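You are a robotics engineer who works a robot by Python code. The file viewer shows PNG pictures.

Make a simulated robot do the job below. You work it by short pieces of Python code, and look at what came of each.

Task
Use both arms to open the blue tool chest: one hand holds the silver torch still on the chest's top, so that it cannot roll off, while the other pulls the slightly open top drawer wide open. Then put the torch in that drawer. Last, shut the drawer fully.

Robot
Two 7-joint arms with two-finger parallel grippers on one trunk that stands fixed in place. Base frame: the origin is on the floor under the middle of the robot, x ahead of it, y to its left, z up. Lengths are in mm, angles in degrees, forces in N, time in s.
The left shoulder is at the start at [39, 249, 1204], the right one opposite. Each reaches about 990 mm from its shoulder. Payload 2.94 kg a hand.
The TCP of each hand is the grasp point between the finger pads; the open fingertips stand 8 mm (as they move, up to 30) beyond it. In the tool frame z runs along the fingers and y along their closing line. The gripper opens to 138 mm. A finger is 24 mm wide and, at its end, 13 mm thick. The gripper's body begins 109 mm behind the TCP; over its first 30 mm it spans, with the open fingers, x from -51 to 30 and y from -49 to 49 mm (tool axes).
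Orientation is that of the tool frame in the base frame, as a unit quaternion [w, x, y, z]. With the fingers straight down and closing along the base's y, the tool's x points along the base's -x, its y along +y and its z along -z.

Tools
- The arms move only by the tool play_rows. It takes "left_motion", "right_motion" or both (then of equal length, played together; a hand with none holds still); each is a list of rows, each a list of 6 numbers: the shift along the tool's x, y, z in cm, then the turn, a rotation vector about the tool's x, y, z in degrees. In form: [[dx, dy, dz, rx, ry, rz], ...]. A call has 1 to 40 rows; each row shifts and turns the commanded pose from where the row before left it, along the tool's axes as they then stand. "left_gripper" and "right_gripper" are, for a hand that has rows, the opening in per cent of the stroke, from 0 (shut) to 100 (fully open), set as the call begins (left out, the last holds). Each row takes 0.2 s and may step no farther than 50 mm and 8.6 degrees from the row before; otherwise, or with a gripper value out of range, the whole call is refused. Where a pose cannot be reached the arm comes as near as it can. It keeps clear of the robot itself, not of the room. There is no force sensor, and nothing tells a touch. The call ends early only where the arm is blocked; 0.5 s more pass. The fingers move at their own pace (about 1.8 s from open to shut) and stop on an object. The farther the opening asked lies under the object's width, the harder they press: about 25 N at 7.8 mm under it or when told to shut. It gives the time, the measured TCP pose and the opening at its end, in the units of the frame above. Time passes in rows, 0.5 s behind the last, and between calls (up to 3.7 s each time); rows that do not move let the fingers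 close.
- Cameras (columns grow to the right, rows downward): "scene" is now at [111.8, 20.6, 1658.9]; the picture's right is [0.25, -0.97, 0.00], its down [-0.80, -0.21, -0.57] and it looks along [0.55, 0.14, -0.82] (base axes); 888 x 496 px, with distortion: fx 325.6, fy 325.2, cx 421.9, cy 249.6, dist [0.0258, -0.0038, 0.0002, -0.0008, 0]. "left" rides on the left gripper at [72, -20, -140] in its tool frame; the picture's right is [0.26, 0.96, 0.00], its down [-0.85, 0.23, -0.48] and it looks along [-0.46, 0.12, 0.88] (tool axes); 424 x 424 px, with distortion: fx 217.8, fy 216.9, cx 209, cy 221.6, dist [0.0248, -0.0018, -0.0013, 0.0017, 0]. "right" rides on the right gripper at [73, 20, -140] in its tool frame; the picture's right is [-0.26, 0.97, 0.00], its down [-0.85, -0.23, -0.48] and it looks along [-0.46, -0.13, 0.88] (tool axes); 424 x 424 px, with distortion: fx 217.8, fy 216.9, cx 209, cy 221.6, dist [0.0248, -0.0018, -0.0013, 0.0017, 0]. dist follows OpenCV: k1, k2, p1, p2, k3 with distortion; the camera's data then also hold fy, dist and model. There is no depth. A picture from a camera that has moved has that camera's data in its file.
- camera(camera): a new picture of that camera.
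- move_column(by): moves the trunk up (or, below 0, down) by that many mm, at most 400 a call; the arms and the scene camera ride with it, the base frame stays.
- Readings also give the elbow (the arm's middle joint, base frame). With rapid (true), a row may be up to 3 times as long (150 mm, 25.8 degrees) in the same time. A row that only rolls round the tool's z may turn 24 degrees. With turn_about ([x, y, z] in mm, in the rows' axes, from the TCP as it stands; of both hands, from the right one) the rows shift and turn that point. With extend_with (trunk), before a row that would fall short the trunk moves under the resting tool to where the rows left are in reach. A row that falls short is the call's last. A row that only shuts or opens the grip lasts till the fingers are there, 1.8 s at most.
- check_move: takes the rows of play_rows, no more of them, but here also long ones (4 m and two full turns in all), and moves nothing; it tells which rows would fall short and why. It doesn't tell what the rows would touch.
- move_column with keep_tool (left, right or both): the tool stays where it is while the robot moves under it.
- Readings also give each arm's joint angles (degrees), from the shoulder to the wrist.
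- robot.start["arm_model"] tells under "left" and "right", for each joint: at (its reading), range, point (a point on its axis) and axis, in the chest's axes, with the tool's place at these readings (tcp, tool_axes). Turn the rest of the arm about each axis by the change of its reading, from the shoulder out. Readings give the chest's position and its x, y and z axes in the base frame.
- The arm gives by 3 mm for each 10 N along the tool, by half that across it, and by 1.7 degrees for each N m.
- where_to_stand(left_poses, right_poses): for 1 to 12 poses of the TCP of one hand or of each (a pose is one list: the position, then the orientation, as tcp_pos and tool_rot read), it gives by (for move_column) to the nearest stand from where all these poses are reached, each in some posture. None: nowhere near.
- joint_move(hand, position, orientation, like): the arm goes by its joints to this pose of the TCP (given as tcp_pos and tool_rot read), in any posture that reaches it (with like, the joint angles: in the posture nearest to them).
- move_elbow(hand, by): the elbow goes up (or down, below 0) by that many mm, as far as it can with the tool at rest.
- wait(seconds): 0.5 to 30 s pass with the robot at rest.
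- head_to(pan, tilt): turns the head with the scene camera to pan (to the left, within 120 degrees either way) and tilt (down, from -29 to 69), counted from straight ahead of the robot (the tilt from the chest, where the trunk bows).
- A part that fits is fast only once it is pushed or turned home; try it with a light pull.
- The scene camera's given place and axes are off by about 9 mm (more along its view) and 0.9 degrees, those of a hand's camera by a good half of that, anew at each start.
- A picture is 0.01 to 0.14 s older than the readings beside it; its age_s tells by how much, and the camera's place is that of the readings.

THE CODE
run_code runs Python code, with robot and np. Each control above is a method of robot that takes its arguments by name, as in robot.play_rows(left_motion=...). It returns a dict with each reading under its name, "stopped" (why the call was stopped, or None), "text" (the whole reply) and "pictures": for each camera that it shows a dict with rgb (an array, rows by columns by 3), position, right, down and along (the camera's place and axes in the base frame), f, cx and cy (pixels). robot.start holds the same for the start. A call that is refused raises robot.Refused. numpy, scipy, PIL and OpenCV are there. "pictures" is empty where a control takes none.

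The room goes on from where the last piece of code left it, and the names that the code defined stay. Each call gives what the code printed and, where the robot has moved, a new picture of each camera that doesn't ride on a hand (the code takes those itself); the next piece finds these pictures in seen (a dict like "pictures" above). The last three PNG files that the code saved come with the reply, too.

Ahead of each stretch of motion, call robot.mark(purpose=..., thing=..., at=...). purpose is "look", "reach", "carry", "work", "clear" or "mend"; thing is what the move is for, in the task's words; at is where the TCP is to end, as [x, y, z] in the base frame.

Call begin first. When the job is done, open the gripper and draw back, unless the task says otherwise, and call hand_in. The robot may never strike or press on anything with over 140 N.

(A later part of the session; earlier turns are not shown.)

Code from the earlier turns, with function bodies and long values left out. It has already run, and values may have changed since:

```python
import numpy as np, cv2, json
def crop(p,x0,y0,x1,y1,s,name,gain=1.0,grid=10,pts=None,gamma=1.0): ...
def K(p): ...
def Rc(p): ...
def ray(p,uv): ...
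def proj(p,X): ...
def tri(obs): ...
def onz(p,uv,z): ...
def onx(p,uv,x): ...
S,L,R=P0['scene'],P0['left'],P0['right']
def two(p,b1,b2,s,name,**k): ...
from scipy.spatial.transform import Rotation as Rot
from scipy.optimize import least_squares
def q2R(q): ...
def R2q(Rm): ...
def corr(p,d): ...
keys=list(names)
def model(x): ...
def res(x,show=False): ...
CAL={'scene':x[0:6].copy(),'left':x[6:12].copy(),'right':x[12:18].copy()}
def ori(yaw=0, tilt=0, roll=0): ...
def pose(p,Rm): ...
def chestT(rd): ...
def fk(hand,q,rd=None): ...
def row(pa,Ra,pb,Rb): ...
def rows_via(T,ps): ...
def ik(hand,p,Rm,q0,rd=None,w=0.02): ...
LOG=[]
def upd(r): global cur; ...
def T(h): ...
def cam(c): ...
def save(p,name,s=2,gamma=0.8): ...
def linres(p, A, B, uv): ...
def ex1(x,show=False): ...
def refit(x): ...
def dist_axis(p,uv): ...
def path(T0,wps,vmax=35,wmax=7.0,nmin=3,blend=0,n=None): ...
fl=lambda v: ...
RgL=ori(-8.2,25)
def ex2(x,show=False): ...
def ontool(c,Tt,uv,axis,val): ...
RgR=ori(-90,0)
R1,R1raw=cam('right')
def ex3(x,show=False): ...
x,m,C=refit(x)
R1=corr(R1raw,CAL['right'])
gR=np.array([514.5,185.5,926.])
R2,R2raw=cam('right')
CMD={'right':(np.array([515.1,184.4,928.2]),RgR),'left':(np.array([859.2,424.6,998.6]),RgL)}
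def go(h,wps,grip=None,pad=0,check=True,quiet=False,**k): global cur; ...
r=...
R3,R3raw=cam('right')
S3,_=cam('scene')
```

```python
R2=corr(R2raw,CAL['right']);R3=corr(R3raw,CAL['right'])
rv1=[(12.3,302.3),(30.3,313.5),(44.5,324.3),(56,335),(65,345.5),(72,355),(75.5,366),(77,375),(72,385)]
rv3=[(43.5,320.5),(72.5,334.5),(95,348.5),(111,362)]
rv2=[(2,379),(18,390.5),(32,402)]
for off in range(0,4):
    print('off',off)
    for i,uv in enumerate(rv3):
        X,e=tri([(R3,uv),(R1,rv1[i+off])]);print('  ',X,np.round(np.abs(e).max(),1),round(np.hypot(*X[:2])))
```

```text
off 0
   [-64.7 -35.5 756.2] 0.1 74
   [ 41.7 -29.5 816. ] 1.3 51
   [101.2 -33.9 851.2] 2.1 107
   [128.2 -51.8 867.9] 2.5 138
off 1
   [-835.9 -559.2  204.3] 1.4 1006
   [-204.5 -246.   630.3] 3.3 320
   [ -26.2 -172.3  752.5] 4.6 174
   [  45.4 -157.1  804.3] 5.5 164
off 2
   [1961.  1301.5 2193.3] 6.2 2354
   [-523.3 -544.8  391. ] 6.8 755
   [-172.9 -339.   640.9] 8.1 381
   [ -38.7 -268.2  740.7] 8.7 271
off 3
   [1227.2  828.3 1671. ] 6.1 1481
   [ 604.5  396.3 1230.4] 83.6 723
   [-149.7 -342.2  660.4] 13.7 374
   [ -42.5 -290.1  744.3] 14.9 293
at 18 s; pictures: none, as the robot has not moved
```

```python
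for off in (-1,-2):
    print('off',off)
    for i,uv in enumerate(rv3):
        if i+off>=0:
            X,e=tri([(R3,uv),(R1,rv1[i+off])]);print('  ',X,np.round(np.abs(e).max(),1),round(np.hypot(*X[:2])))
cR=chestT(cur)[1]
for off3 in (-2,-1,0):
  for off2 in (0,1,2,3,4):
    def f(p):
        P=lambda i:np.array([p[0],0,p[1]])+cR@np.array([p[2]*np.cos(p[4]+i*p[5]),p[3]*np.sin(p[4]+i*p[5]),0])
        return np.concatenate([proj(R1,P(i))[0]-uv for i,uv in enumerate(rv1)]+[proj(R3,P(i+off3))[0]-uv for i,uv in enumerate(rv3)]+[proj(R2,P(i+off2))[0]-uv for i,uv in enumerate(rv2)])
    s=least_squares(f,[0,900,190,190,0.7,-0.2])
    if s.cost<150: print(off3,off2,s.x.round(2),round(s.cost,1))
```

```text
off -1
   [172.9  85.1 916.3] 0.2 193
   [187.3  58.6 919.1] 0.0 196
   [194.   30.9 919.9] 0.0 196
off -2
   [247.  122.7 967.2] 1.6 276
   [243.   92.4 959.7] 2.2 260
-1 2 [-4.1258e+02  9.6216e+02  6.0995e+02  3.5612e+02  2.5000e-01 -8.0000e-02] 8.9
at 18 s; pictures: none, as the robot has not moved
```

```python
robot.mark(purpose='work',thing='top drawer (pull it wide open)',at=[250,184.4,928.2])
for xt in (344,328,312,296,280,265,250):
    r=go('right',[([xt,184.4,928.2],RgR)],n=1,check=False,quiet=True)
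    lag=T('right')[0][0]-xt
    if r['stopped'] or lag>2.0 or r['right_grip_width']>54.8: print('resistance');break
upd(r)
R4,R4raw=cam('right');save(R4,'a.png',s=2.5,gamma=0.7)
S4,_=cam('scene');crop(S4,180,120,560,440,4,'b.png',gamma=0.6,grid=20)
```

```text
cmd [344.  184.4 928.2] err [ 0.3 -0.4  1.4] rot err [ 0.6 -0.4 -0. ] grip 53.4 None
  cmd [328.  184.4 928.2] err [ 2.  -0.8 -0.5] rot err [ 0.6 -0.4 -0. ] grip 53.4 None
  cmd [312.  184.4 928.2] err [1.4 0.7 0.1] rot err [ 0.6 -0.4 -0. ] grip 53.4 None
  cmd [296.  184.4 928.2] err [ 2.   0.6 -1.2] rot err [ 0.6 -0.4 -0.2] grip 53.4 None
  cmd [280.  184.4 928.2] err [ 3.3  1.2 -0.1] rot err [ 0.6 -0.4 -0.2] grip 53.4 None
resistance
t 22.1 stopped None
left [859.7, 423.9, 997.6] [0.214, 0.069, 0.974, -0.015] 30.2 [82.9, 51.9, -69.0, 49.8, 87.1, -66.3, 7.3] [391.7, 434.6, 1223.9]
right [283.3, 185.6, 928.1] [-0.001, 0.708, 0.706, 0.006] 53.4 [112.2, 8.5, -90.6, 97.7, -78.3, 67.5, 18.1] [413.4, -116.5, 1309.6]
chest [27.5, 1.0, 1202.5]
at 22 s; pictures: scene, a.png, b.png
```

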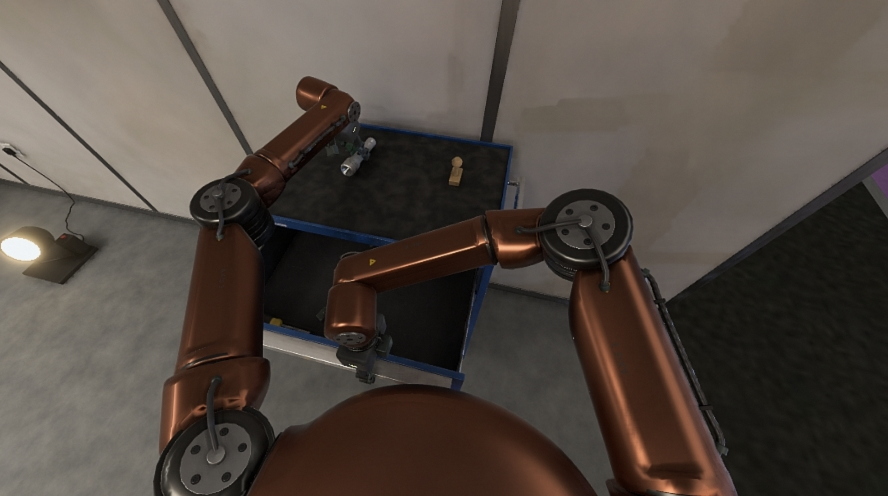

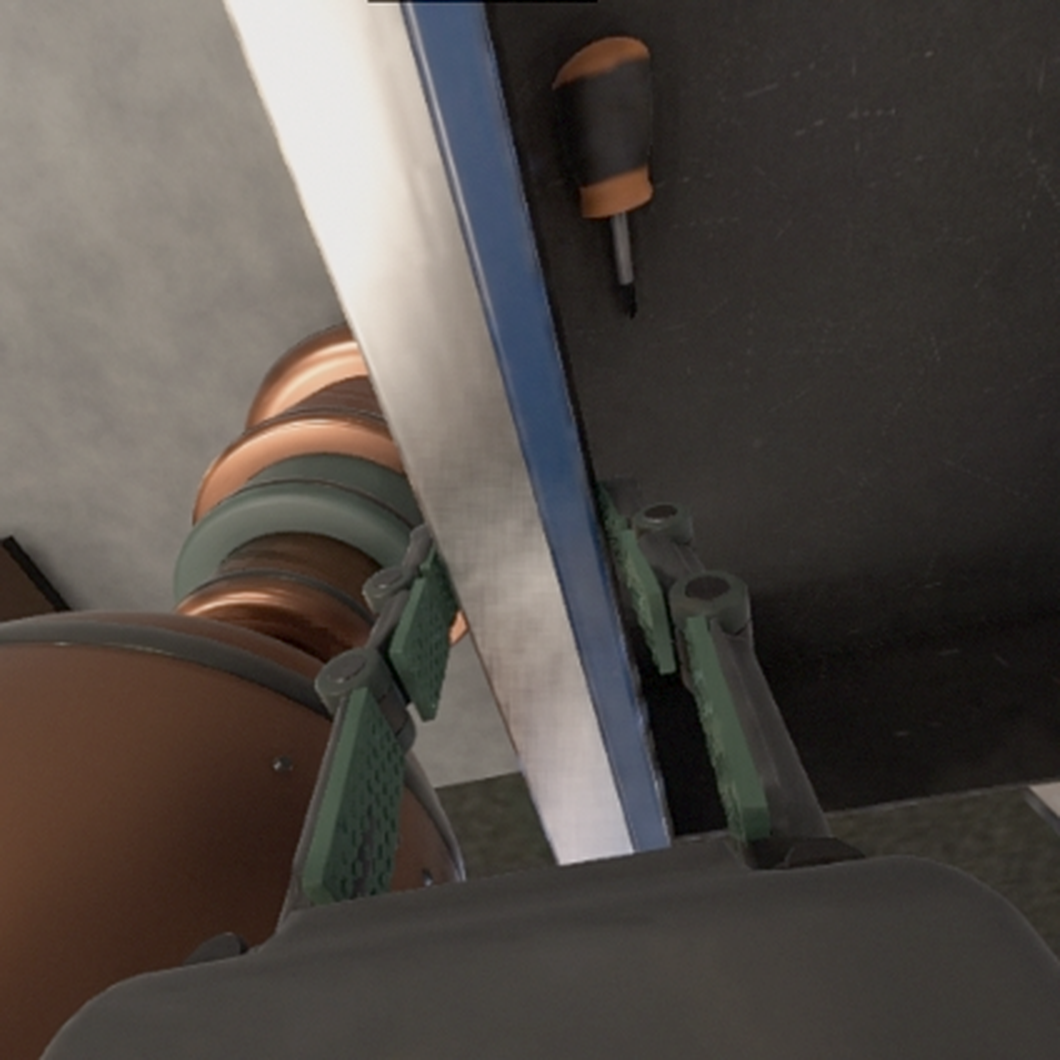

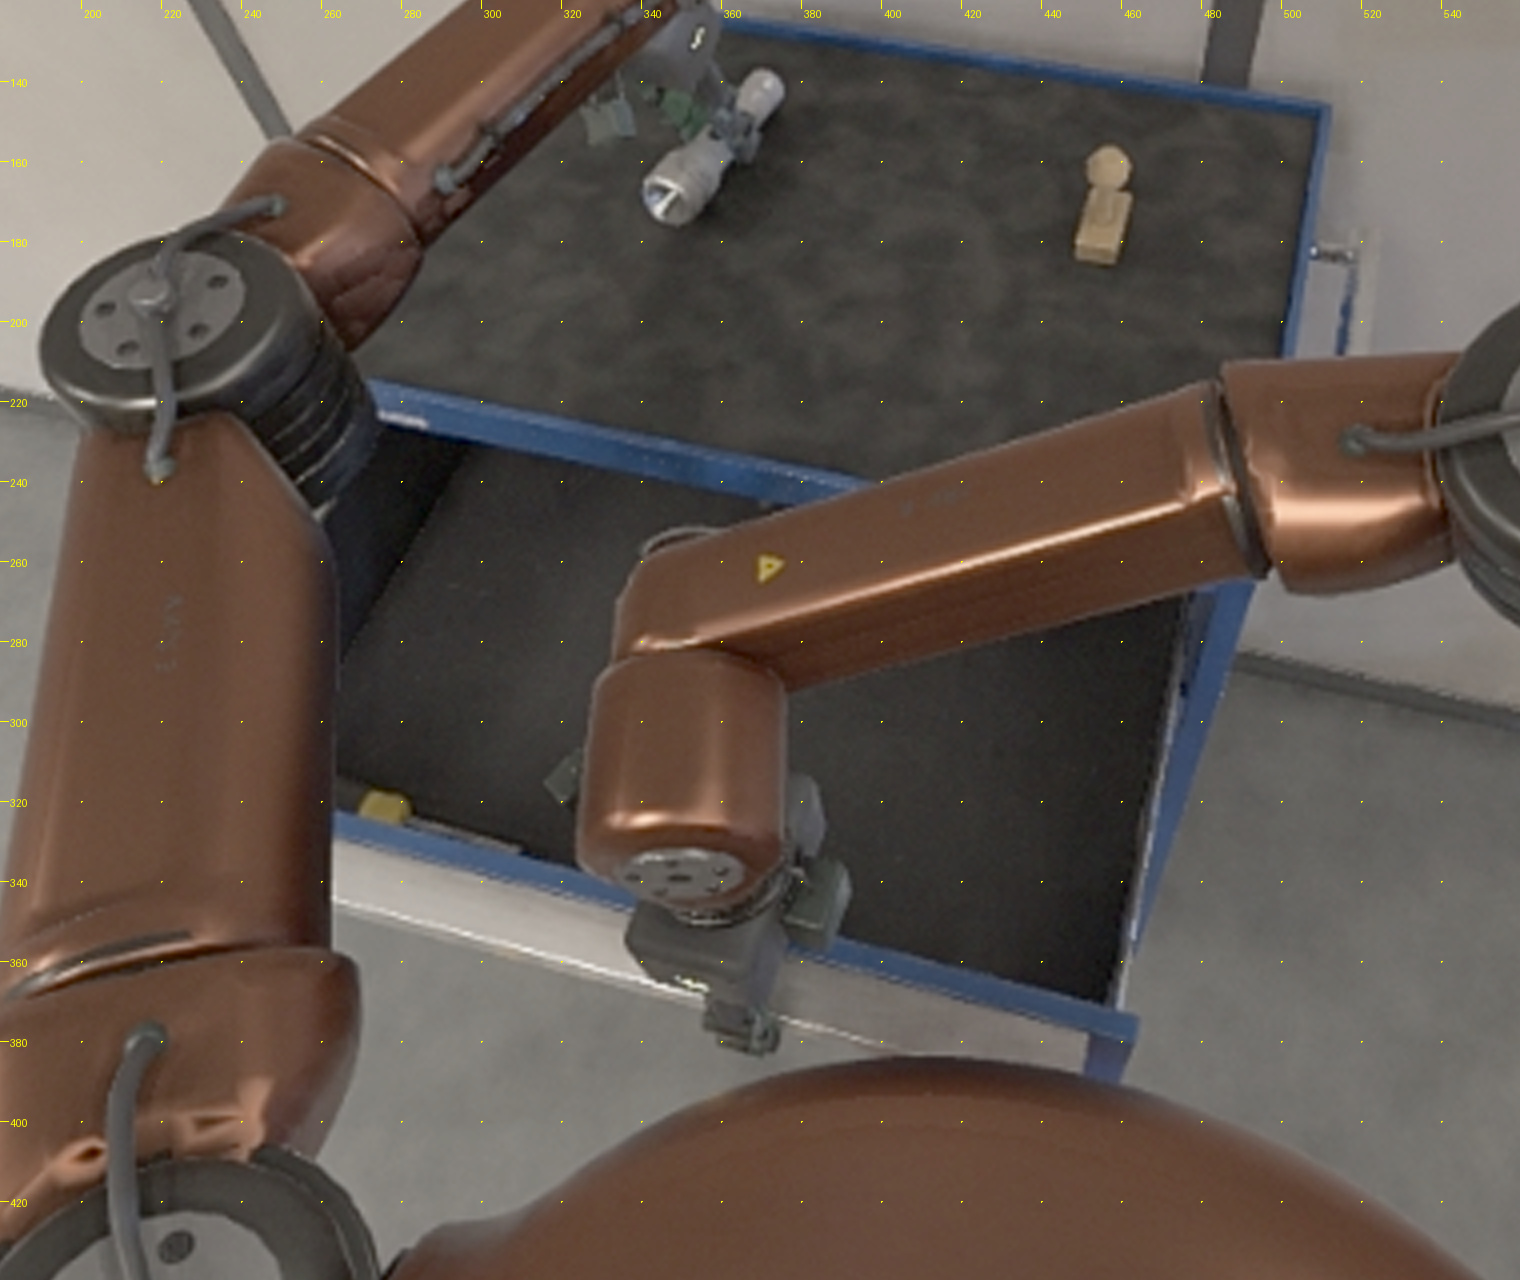

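```python
r=robot.camera(camera='right');print(r['text'])
r=go('right',[([271,184.4,928.2],RgR)],n=1,pad=1,check=False,quiet=True)
R5,R5raw=cam('right')
print(R4raw['position'],R5raw['position'])
```

```text
taken
  cmd [271.  184.4 928.2] err [2.5 0.5 0. ] rot err [ 0.6 -0.4 -0.2] grip 53.4 None
[ 303.4  257.2 1069.3] [ 292.   255.6 1069.6]
at 23 s; pictures: scene
```

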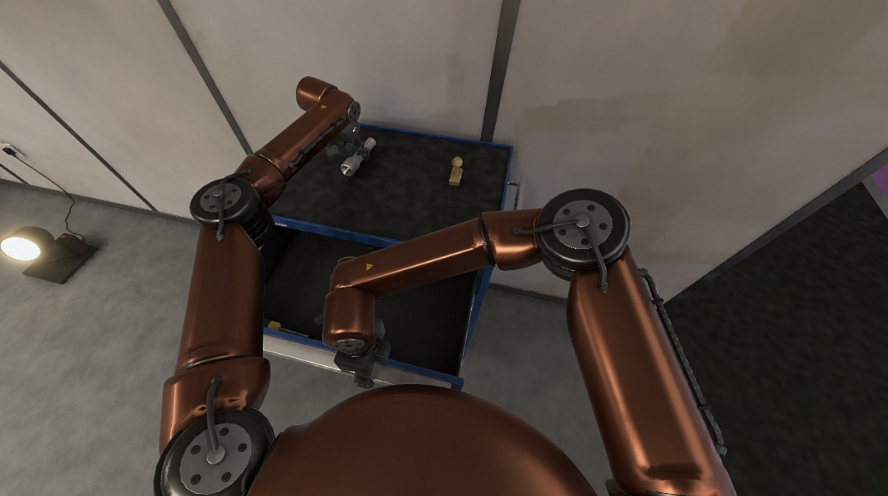

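```python
crop(R5,100,240,280,380,7,'a.png',gamma=0.7)
for uv in [(186,348),(183,336),(176,318)]:
    o,d=ray(R4,uv);s=-(o[:2]@d[:2])/(d[:2]@d[:2]);X=o+s*d;print(uv,X.round(0),round(np.hypot(*X[:2])))
print(tri([(R3,(72.5,334.5)),(R4,(112.5,305.5)),(R1,rv1[0])]))
print(tri([(R3,(111,362)),(R4,(171,351.5)),(R1,rv1[2])]))
```

```text
(186, 348) [176. -67. 853.] 188
(183, 336) [168. -68. 830.] 181
(176, 318) [149. -69. 789.] 164
(array([129. ,  63.7, 882.8]), [array([-7.2, -7.5]), array([ 6. , 10.4]), array([ 1.4, -2. ])])
(array([195.3,  31.9, 921. ]), [array([0.3, 0.3]), array([-0.1, -0.4]), array([-0.1,  0.1])])
at 23 s; pictures: a.png
```

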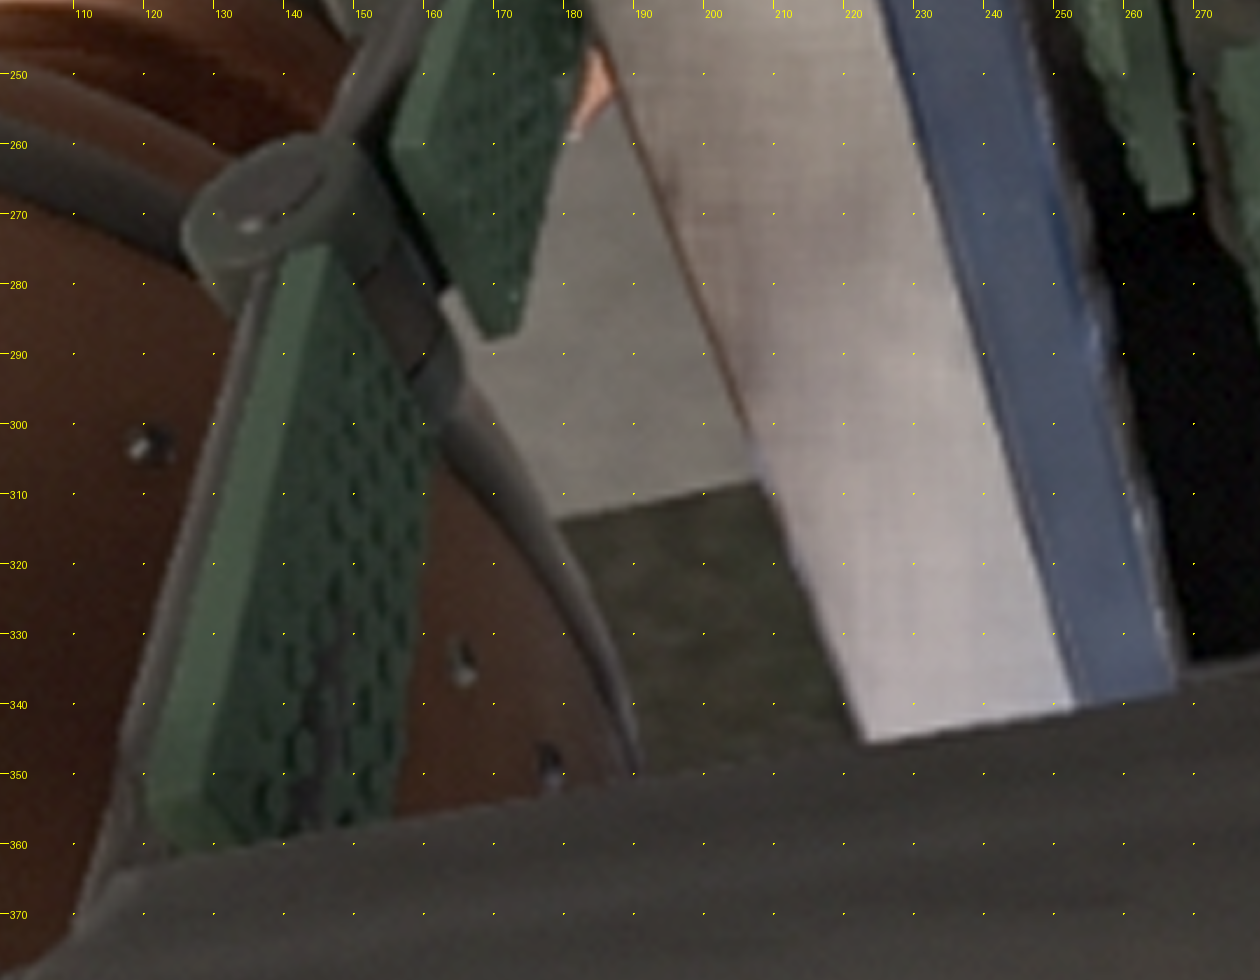

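```python
r=go('right',[([254,184.4,928.2],RgR)],n=2,check=False)
R6,R6raw=cam('right')
S6,_=cam('scene');crop(S6,180,120,560,440,4,'b.png',gamma=0.6,grid=20)
print(cur['chest axes'])
# drawer floor height: left floor/wall crease, right wall
for z in (790,795,800,805,810): print(z,onz(S4,(296.5,231.5),z),onz(S4,(265,285),z), onz(R4,(310,264.5),z),onz(R4,(420,246.5),z))
# stubby screwdriver tip from the two views with the drawer at rest
R1=corr(R1raw,CAL['right'])
print('shaft end',tri([(R1,(243.7,109.7)),(R2,(254,111.5))]))
print('collar',tri([(R1,(240.5,82)),(R2,(250.5,76)),(corr(L,CAL['left']),(108.3,148)),(corr(R,CAL['right']),(311,148.5))]))
for z in (805,815,825): print(z,onz(R4,(232,80),z),onz(R4,(260,74),z),onz(R4,(222,40),z),onz(R4,(260,35),z))
for z in (900,915,925): print(z,onz(R4,(335,325),z),onz(R4,(420,312.5),z), onz(S4,(459,370),z),onz(S4,(475,280),z))
```

```text
2 rows
t 23.6 stopped None
left [858.7, 424.2, 998.0] [0.214, 0.069, 0.974, -0.015] 30.2 [82.9, 51.9, -69.0, 49.7, 87.1, -66.3, 7.2] [391.7, 434.6, 1223.9]
right [255.6, 183.8, 928.0] [-0.001, 0.708, 0.706, 0.006] 53.4 [113.3, 6.9, -89.9, 100.2, -78.8, 66.9, 22.5] [405.8, -101.2, 1312.7]
chest [26.3, 1.6, 1201.7]
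  cmd [254.  184.4 928.2] err [ 1.6 -0.6 -0.2] rot err [ 0.6 -0.4 -0.2] grip 53.4 None
[[0.9974, -0.0001, -0.0715], [0.0, 1.0, -0.0013], [0.0715, 0.0013, 0.9974]]
790 [658.6 605.4 790. ] [450. 604. 790.] [406.6  -2.  790. ] [572.   -9.4 790. ]
795 [655.4 602.  795. ] [448.  600.7 795. ] [404.8   2.6 795. ] [567.4  -4.6 795. ]
800 [652.3 598.7 800. ] [446.1 597.3 800. ] [403.    7.2 800. ] [5.627e+02 1.000e-01 8.000e+02]
805 [649.2 595.3 805. ] [444.2 594.  805. ] [401.2  11.9 805. ] [558.    4.9 805. ]
810 [646.  591.9 810. ] [442.3 590.6 810. ] [399.4  16.5 810. ] [553.4   9.6 810. ]
shaft end (array([581.5, 246.4, 798.5]), [array([-0.1,  0.5]), array([ 0.1, -0.7])])
collar (array([582.6, 279.6, 817.2]), [array([1.4, 0.5]), array([ 2.6, -2.2]), array([-0.1, -1.7]), array([ 0.3, -0.2])])
805 [334.3 283.1 805. ] [363.3 280.5 805. ] [331.5 317.2 805. ] [367.7 311.2 805. ]
815 [333.1 282.4 815. ] [361.1 279.9 815. ] [330.4 315.3 815. ] [365.3 309.5 815. ]
825 [332.  281.8 825. ] [358.9 279.4 825. ] [329.4 313.4 825. ] [362.9 307.8 825. ]
900 [390.7  -2.3 900. ] [483.9  -3.6 900. ] [317.8  -3.4 900. ] [554.4  -2.3 900. ]
915 [383.3  20.2 915. ] [468.7  19.  915. ] [313.8  -2.9 915. ] [545.7  -1.8 915. ]
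925 [378.4  35.2 925. ] [458.6  34.1 925. ] [311.1  -2.6 925. ] [539.9  -1.5 925. ]
at 24 s; pictures: scene, b.png
```

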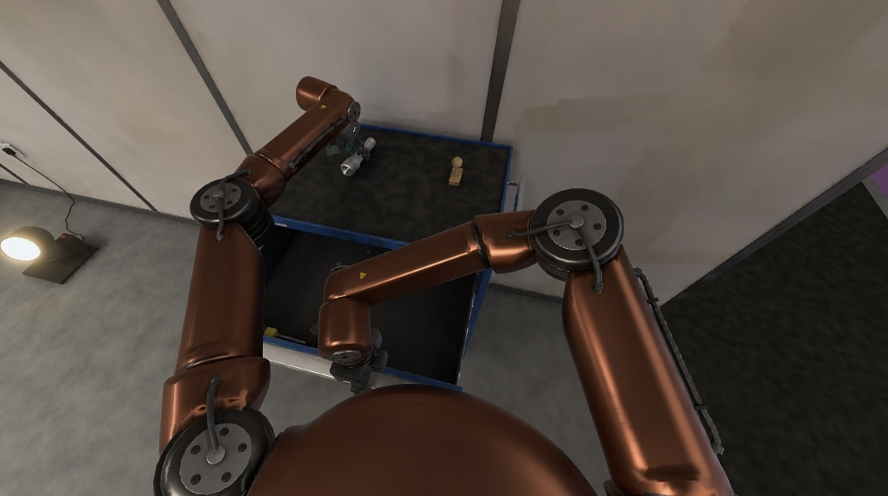

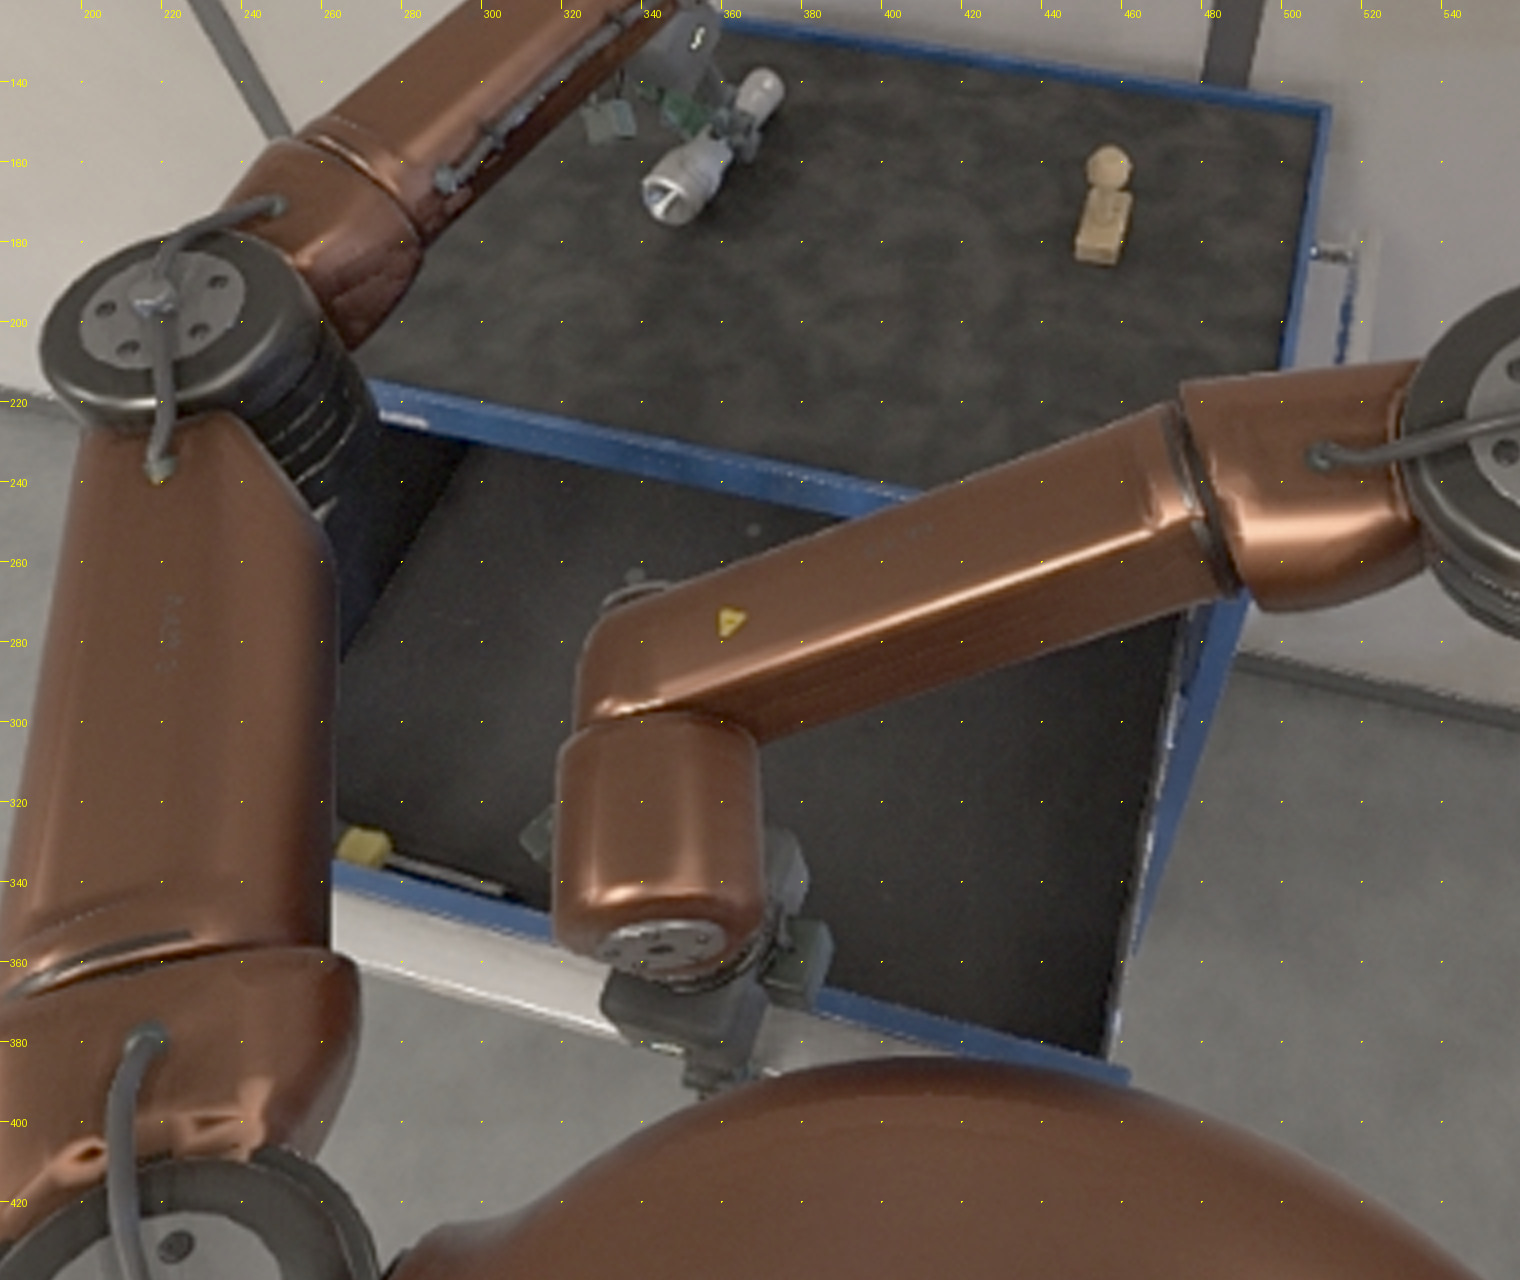

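```python
p0=CMD['left'][0]
plc=np.array([472,430,838.])
wps=[(p0+[-4,0,42],RgL),([472,430,1040],RgL),(plc,RgL)]
rows,ps=path(CMD['left'],wps,vmax=26,blend=1.5)
print(len(rows));print(np.array([p for p,_ in ps]).round(0).tolist())
print(robot.check_move(left_motion=rows)['text'])
# clearance of the torch tail and head to the chest's front top edge
for p,Rm in ps:
    tl=p+Rm@np.array([-70,0,51]);
    if 540<tl[0]<620: print('tail',tl.round(0),'bottom',round(tl[2]-15.5))
```

```text
26
[[858.0, 425.0, 1008.0], [854.0, 425.0, 1025.0], [837.0, 425.0, 1036.0], [816.0, 425.0, 1041.0], [790.0, 426.0, 1040.0], [764.0, 426.0, 1040.0], [739.0, 426.0, 1040.0], [713.0, 427.0, 1040.0], [687.0, 427.0, 1040.0], [661.0, 427.0, 1040.0], [635.0, 428.0, 1040.0], [610.0, 428.0, 1040.0], [584.0, 428.0, 1040.0], [558.0, 429.0, 1040.0], [532.0, 429.0, 1040.0], [507.0, 430.0, 1040.0], [487.0, 430.0, 1033.0], [476.0, 430.0, 1019.0], [472.0, 430.0, 997.0], [472.0, 430.0, 971.0], [472.0, 430.0, 945.0], [472.0, 430.0, 919.0], [472.0, 430.0, 894.0], [472.0, 430.0, 868.0], [472.0, 430.0, 848.0], [472.0, 430.0, 838.0]]
every row is in reach
tail [ 616.  417. 1023.] bottom 1008
tail [ 591.  417. 1023.] bottom 1008
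tail [ 571.  418. 1017.] bottom 1001
tail [ 560.  418. 1002.] bottom 987
tail [556. 418. 980.] bottom 965
tail [556. 418. 954.] bottom 939
tail [556. 418. 929.] bottom 913
tail [556. 418. 903.] bottom 887
tail [556. 418. 877.] bottom 861
tail [556. 418. 851.] bottom 836
tail [556. 418. 831.] bottom 816
tail [556. 418. 821.] bottom 806
at 24 s; pictures: scene
```

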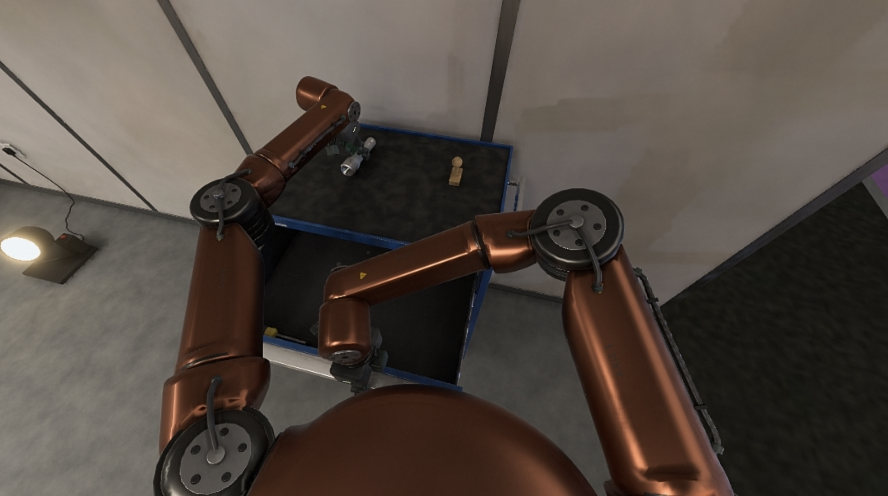

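```python
wps=[(p0+[-3,0,44],RgL),([466,430,1042],RgL),([466,430,862],RgL)]
robot.mark(purpose='carry',thing='silver torch (into the top drawer)',at=[466,430,833])
r=go('left',wps,vmax=26,blend=1.5)
L4,L4raw=cam('left');save(L4,'a.png',s=2.5,gamma=0.7)
S7,_=cam('scene');crop(S7,180,120,560,440,4,'b.png',gamma=0.6,grid=20)
```

```text
26 rows
t 29.2 stopped None
left [462.9, 432.8, 864.0] [0.214, 0.068, 0.974, -0.015] 30.2 [44.8, 104.9, -78.2, 136.6, 44.3, -37.5, 61.9] [101.6, 613.0, 1290.5]
right [255.5, 185.0, 929.4] [-0.002, 0.708, 0.706, 0.005] 53.4 [113.1, 6.7, -90.1, 100.1, -78.8, 66.8, 22.5] [406.6, -102.3, 1312.8]
chest [25.6, 1.4, 1205.8]
  cmd [466. 430. 862.] err [-3.1  2.8  2. ] rot err [0.  0.2 0.2] grip 30.2 None
at 29 s; pictures: scene, a.png, b.png
```

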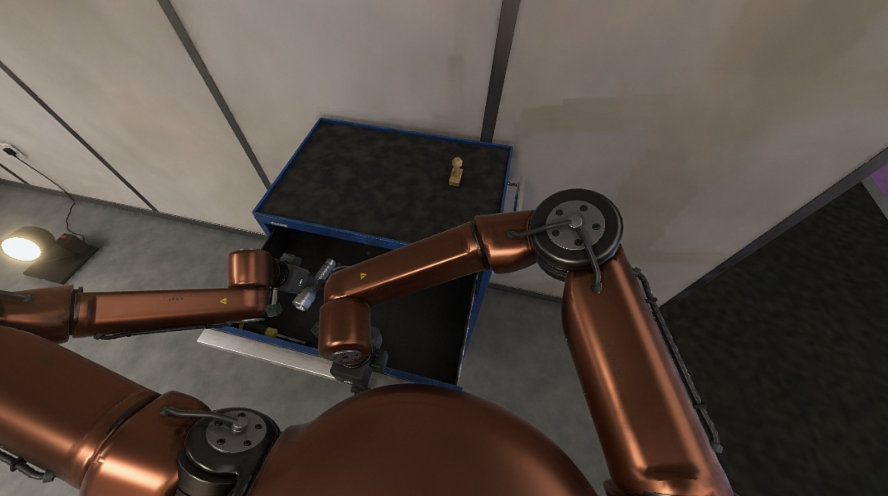

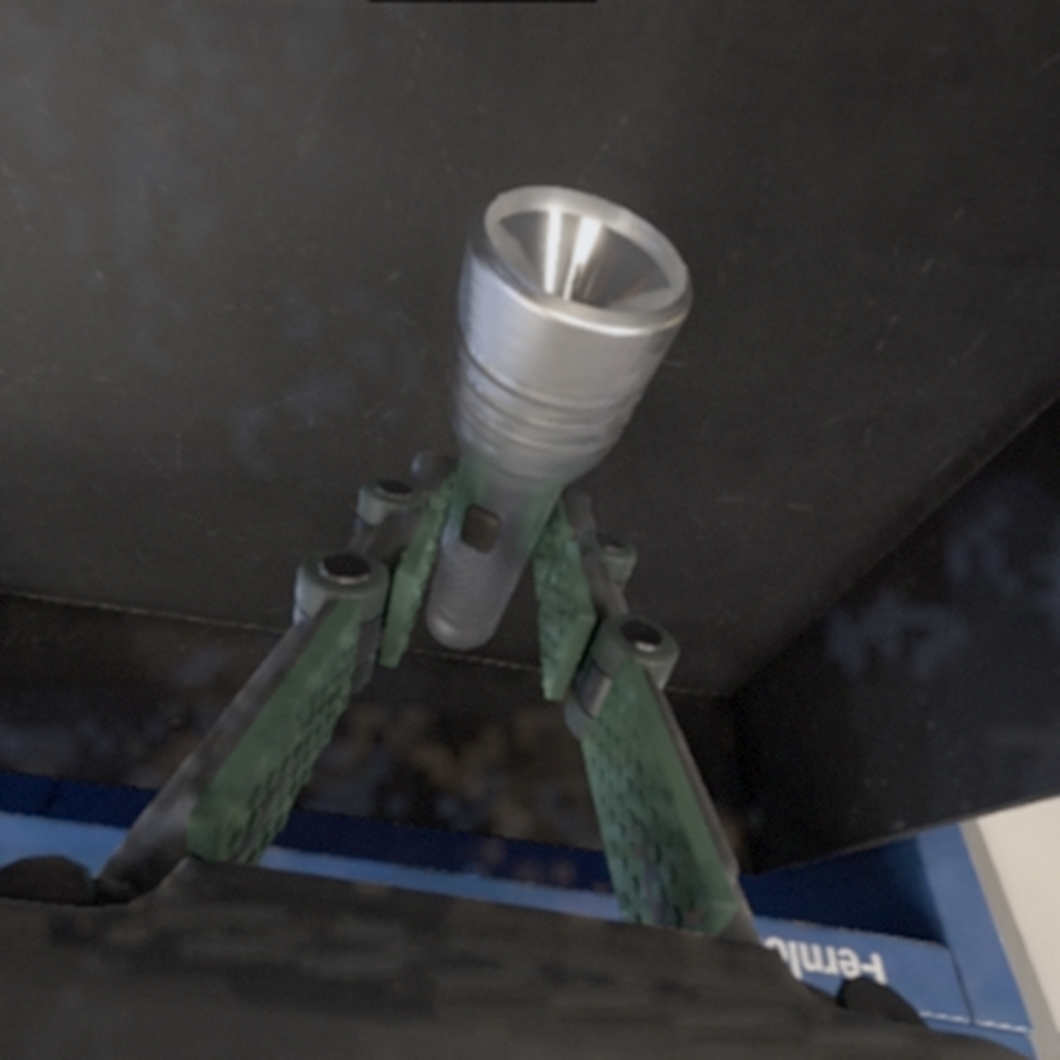

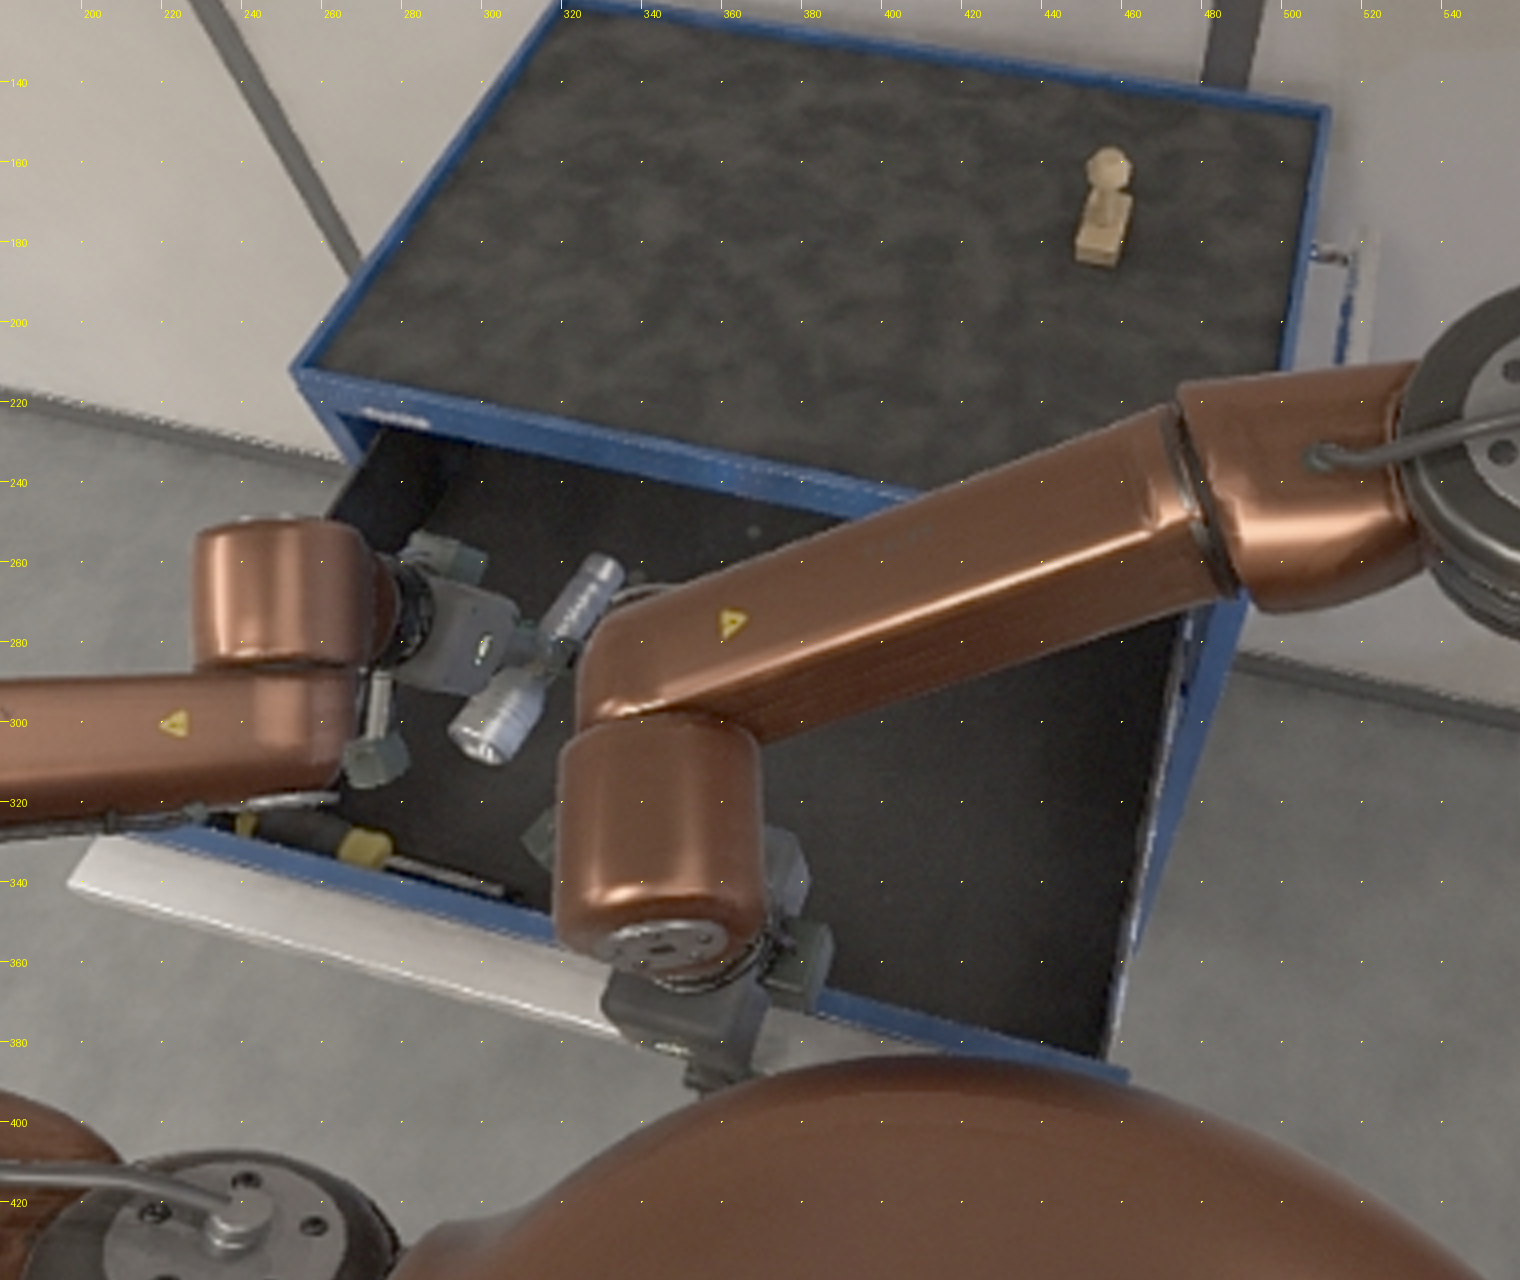

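```python
crop(L4,270,140,424,370,6,'a.png',gamma=0.5)
for z in (790,795,800,805): print(z,[onz(L4,uv,z) for uv in((423,161.5),(360,219),(292.5,278.5),(0,237.3),(190,263.3))],onz(S4,(296.5,231.5),z),onz(S4,(265,285),z))
for z in (895,900,905):print(z,onz(L4,(423,320),z),onz(L4,(300,350),z),onz(S7,(274,227),z),onz(S7,(261.5,248),z))
print(tri([(S7,(271,331.5)),(corr(dict(L,position=np.array(L['position'])+[-260.1,0,0]),CAL['left']),(191.5,169))]))
```

```text
790 [array([443.2, 607.5, 790. ]), array([522.1, 608.3, 790. ]), array([698.8, 605.1, 790. ]), array([700.1,  92.2, 790. ]), array([697.4, 421.3, 790. ])] [658.6 605.4 790. ] [450. 604. 790.]
795 [array([440.3, 602.4, 795. ]), array([516.8, 603.2, 795. ]), array([688.3, 600.1, 795. ]), array([689.5, 102.4, 795. ]), array([686.9, 421.7, 795. ])] [655.4 602.  795. ] [448.  600.7 795. ]
800 [array([437.3, 597.4, 800. ]), array([511.5, 598.1, 800. ]), array([677.8, 595.1, 800. ]), array([679. , 112.6, 800. ]), array([676.4, 422.1, 800. ])] [652.3 598.7 800. ] [446.1 597.3 800. ]
805 [array([434.4, 592.3, 805. ]), array([506.3, 593. , 805. ]), array([667.3, 590.1, 805. ]), array([668.5, 122.7, 805. ]), array([666. , 422.6, 805. ])] [649.2 595.3 805. ] [444.2 594.  805. ]
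895 [519.3 624.3 895. ] [733.8 617.6 895. ] [592.5 609.5 895. ] [514.6 606.2 895. ]
900 [505.6 609.7 900. ] [703.4 603.5 900. ] [589.4 605.7 900. ] [511.9 602.4 900. ]
905 [491.9 595.1 905. ] [673.  589.4 905. ] [586.2 601.9 905. ] [509.3 598.6 905. ]
(array([320.3, 502.3, 814.3]), [array([ 0.4, -1.3]), array([ 0.2, -1.2])])
at 29 s; pictures: a.png
```

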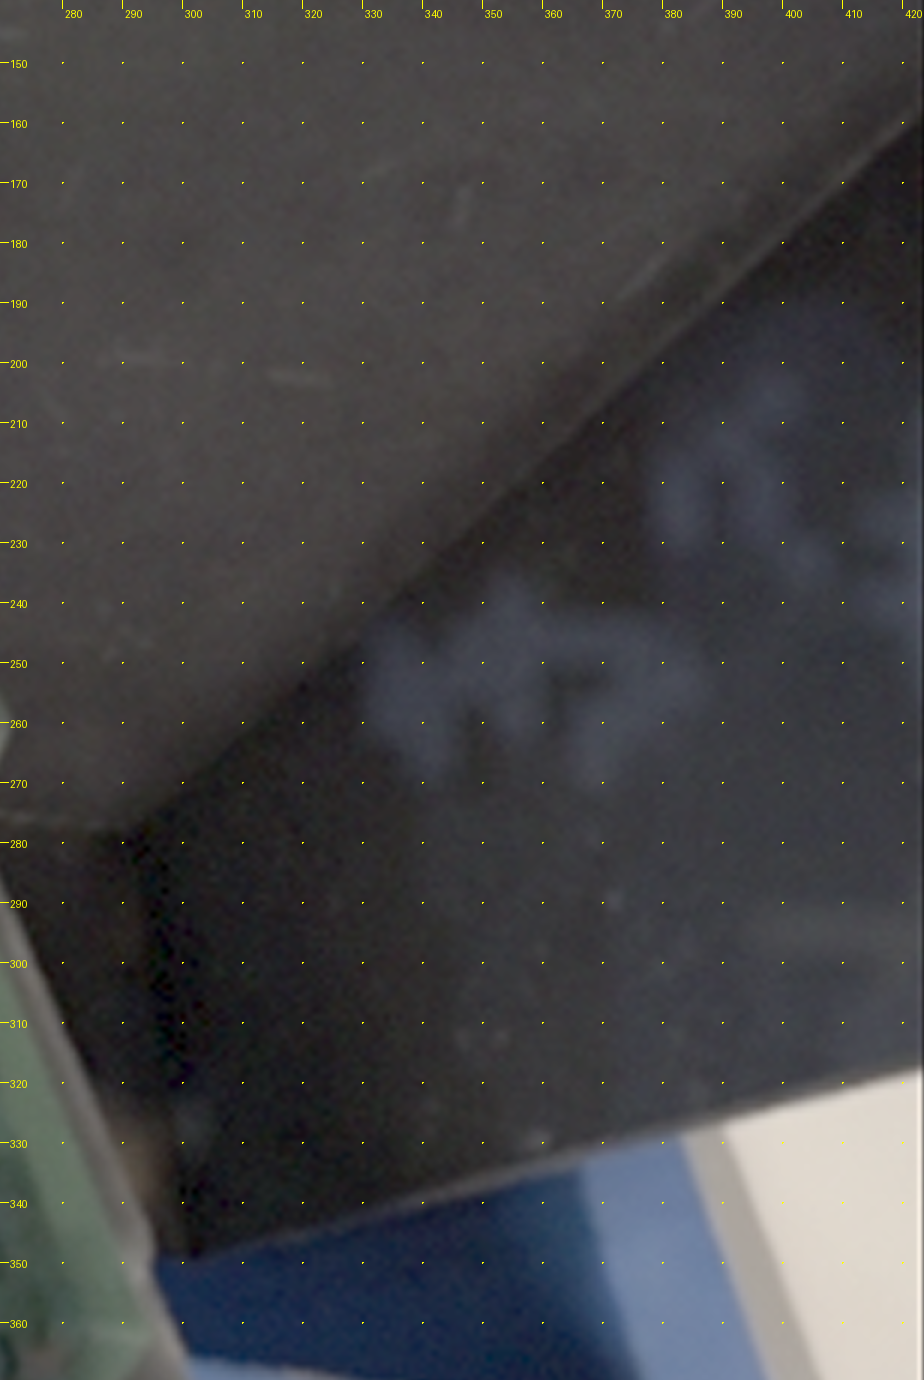

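```python
r=go('left',[([466,430,829.5],RgL)],vmax=10,pad=1)
L5,L5raw=cam('left');save(L5,'a.png',s=2.5,gamma=0.7)
```

```text
6 rows
t 30.7 stopped None
left [465.0, 431.5, 832.0] [0.214, 0.069, 0.974, -0.015] 30.2 [48.5, 101.9, -86.4, 134.0, 37.1, -35.7, 66.4] [119.2, 610.9, 1270.3]
right [255.5, 185.0, 929.5] [-0.003, 0.707, 0.707, 0.005] 53.4 [113.4, 6.9, -89.7, 100.2, -78.5, 67.1, 22.5] [408.5, -104.1, 1313.5]
chest [26.1, 2.0, 1201.4]
  cmd [466.  430.  829.5] err [-1.   1.5  2.5] rot err [0.  0.2 0.1] grip 30.2 None
at 31 s; pictures: scene, a.png
```

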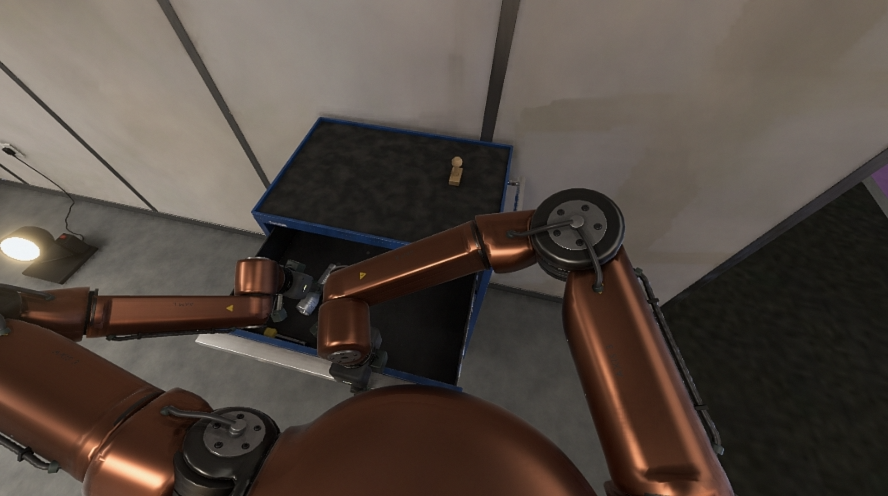

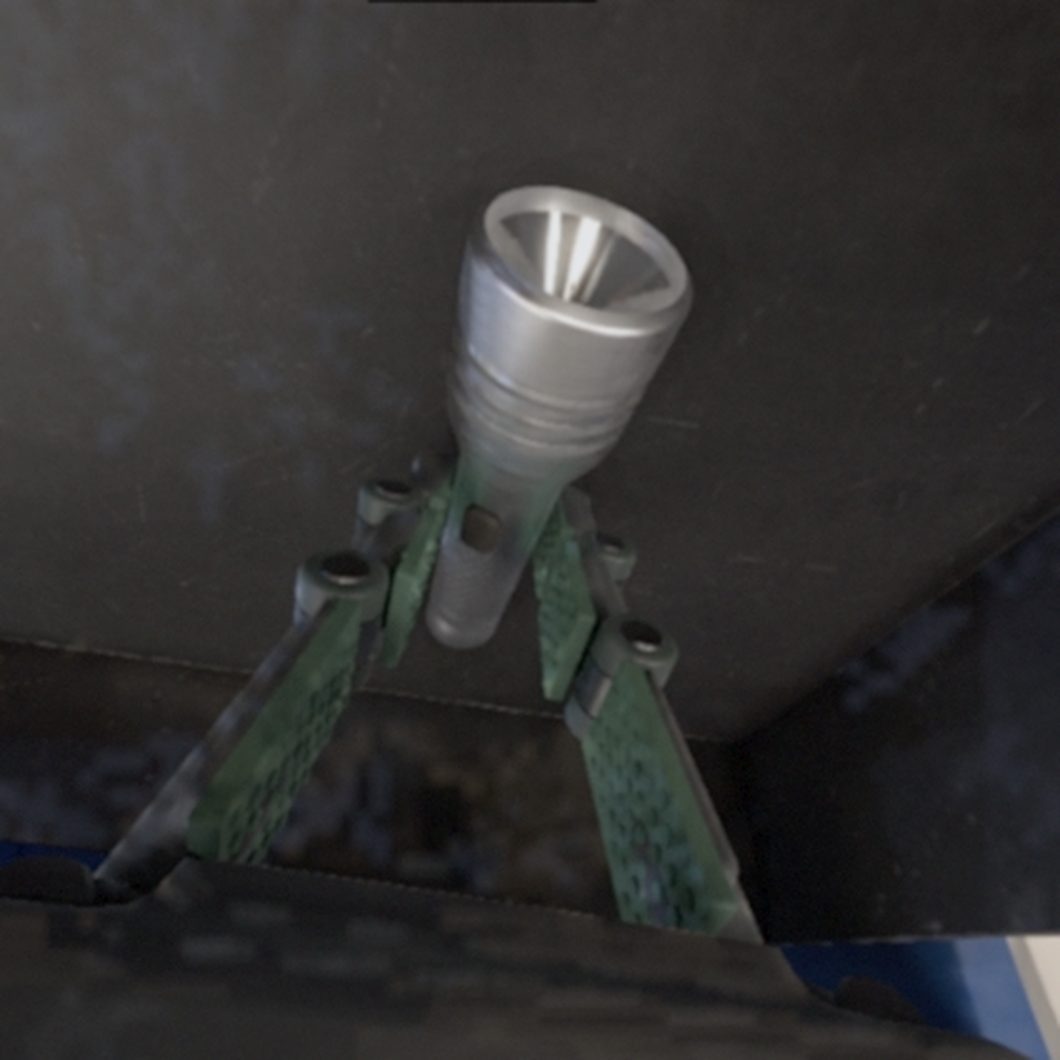

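```python
def ortho(p,z,x0,x1,y0,y1,dx=0,res_=1.0):
    xs=np.arange(x0,x1,res_);ys=np.arange(y0,y1,res_)
    X,Y=np.meshgrid(xs+dx,ys,indexing='ij')
    uv=proj(p,np.c_[X.ravel(),Y.ravel(),np.full(X.size,z)]).astype(np.float32)
    g=cv2.cvtColor(p['rgb'],cv2.COLOR_RGB2GRAY).astype(np.float32)
    o=cv2.remap(g,uv[:,0].reshape(X.shape),uv[:,1].reshape(X.shape),cv2.INTER_CUBIC,borderMode=cv2.BORDER_REPLICATE)
    return cv2.GaussianBlur(o,(0,0),0.8)-cv2.GaussianBlur(o,(0,0),4)
def ncc(a,b): return float((a*b).sum()/np.sqrt((a*a).sum()*(b*b).sum()))
for box in ((400,520,480,570),(390,520,270,380)):
    print(box,[(z,round(ncc(ortho(L4,z,*box),ortho(L5,z,*box)),2)) for z in range(782,812,2)])
R6=corr(R6raw,CAL['right'])
box=(380,500,260,350)
best=[]
for z in range(784,812,2):
    a=ortho(L5,z,*box);b=ortho(R6,z,box[0]-12,box[1]+12,box[2]-12,box[3]+12)
    mm=cv2.matchTemplate(b,a,cv2.TM_CCOEFF_NORMED);i=np.unravel_index(mm.argmax(),mm.shape)
    print(z,round(float(mm.max()),2),np.array(i)-12,end=' | ')
p,Rm=T('left');print('\nhead bottom',(p+Rm@np.array([72.1,1.8,-17.8]))[2]-22,'tail bottom',(p+Rm@np.array([-66.2,1.4,49.7]))[2]-15.3)
```

```text
(400, 520, 480, 570) [(782, -0.07), (784, -0.03), (786, 0.01), (788, 0.08), (790, 0.18), (792, 0.24), (794, 0.34), (796, 0.41), (798, 0.44), (800, 0.46), (802, 0.48), (804, 0.53), (806, 0.58), (808, 0.52), (810, 0.4)]
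(390, 520, 270, 380) [(782, 0.11), (784, 0.14), (786, 0.17), (788, 0.2), (790, 0.22), (792, 0.24), (794, 0.25), (796, 0.26), (798, 0.26), (800, 0.26), (802, 0.26), (804, 0.21), (806, 0.17), (808, 0.09), (810, -0.02)]
784 0.05 [-5 -6] | 786 0.07 [-3 12] | 788 0.08 [-3 10] | 790 0.09 [-2  8] | 792 0.08 [-2  6] | 794 0.08 [-1  3] | 796 0.08 [-1  1] | 798 0.08 [ 0 -2] | 800 0.08 [ 0 -4] | 802 0.09 [ 1 -7] | 804 0.09 [ 1 -9] | 806 0.09 [  2 -12] | 808 0.07 [2 9] | 810 0.07 [2 7] | 
head bottom 795.9392272611756 tail bottom 799.3264055117875
at 31 s; pictures: none, as the robot has not moved
```

```python
top=np.array([500,490,1085.])
rows,ps=path(CMD['left'],[([466,430,930],RgL),(top,RgL)],vmax=32,blend=1.5)
rows=[[0.]*6]*3+rows
c=robot.check_move(left_motion=rows);print(c['text'])
if 'every row' in c['text']:
    robot.mark(purpose='clear',thing='silver torch',at=fl(top))
    r=robot.play_rows(left_motion=rows,left_gripper=100);CMD['left']=ps[-1];upd(r)
    L6,L6raw=cam('left');save(L6,'a.png',s=2.5,gamma=0.7)
    S8,_=cam('scene');crop(S8,180,120,560,440,4,'b.png',gamma=0.6,grid=20)
```

```text
every row is in reach
t 35.5 stopped None
left [499.5, 490.2, 1086.4] [0.213, 0.07, 0.974, -0.015] 137.6 [70.2, 117.3, -63.2, 129.0, 99.5, -58.6, 25.5] [46.8, 594.7, 1347.2]
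right [255.3, 184.8, 929.6] [-0.002, 0.707, 0.707, 0.004] 53.0 [113.4, 6.9, -89.7, 100.2, -78.5, 67.1, 22.5] [408.5, -104.1, 1313.5]
chest [26.2, 2.0, 1201.3]
at 35 s; pictures: scene, a.png, b.png
```

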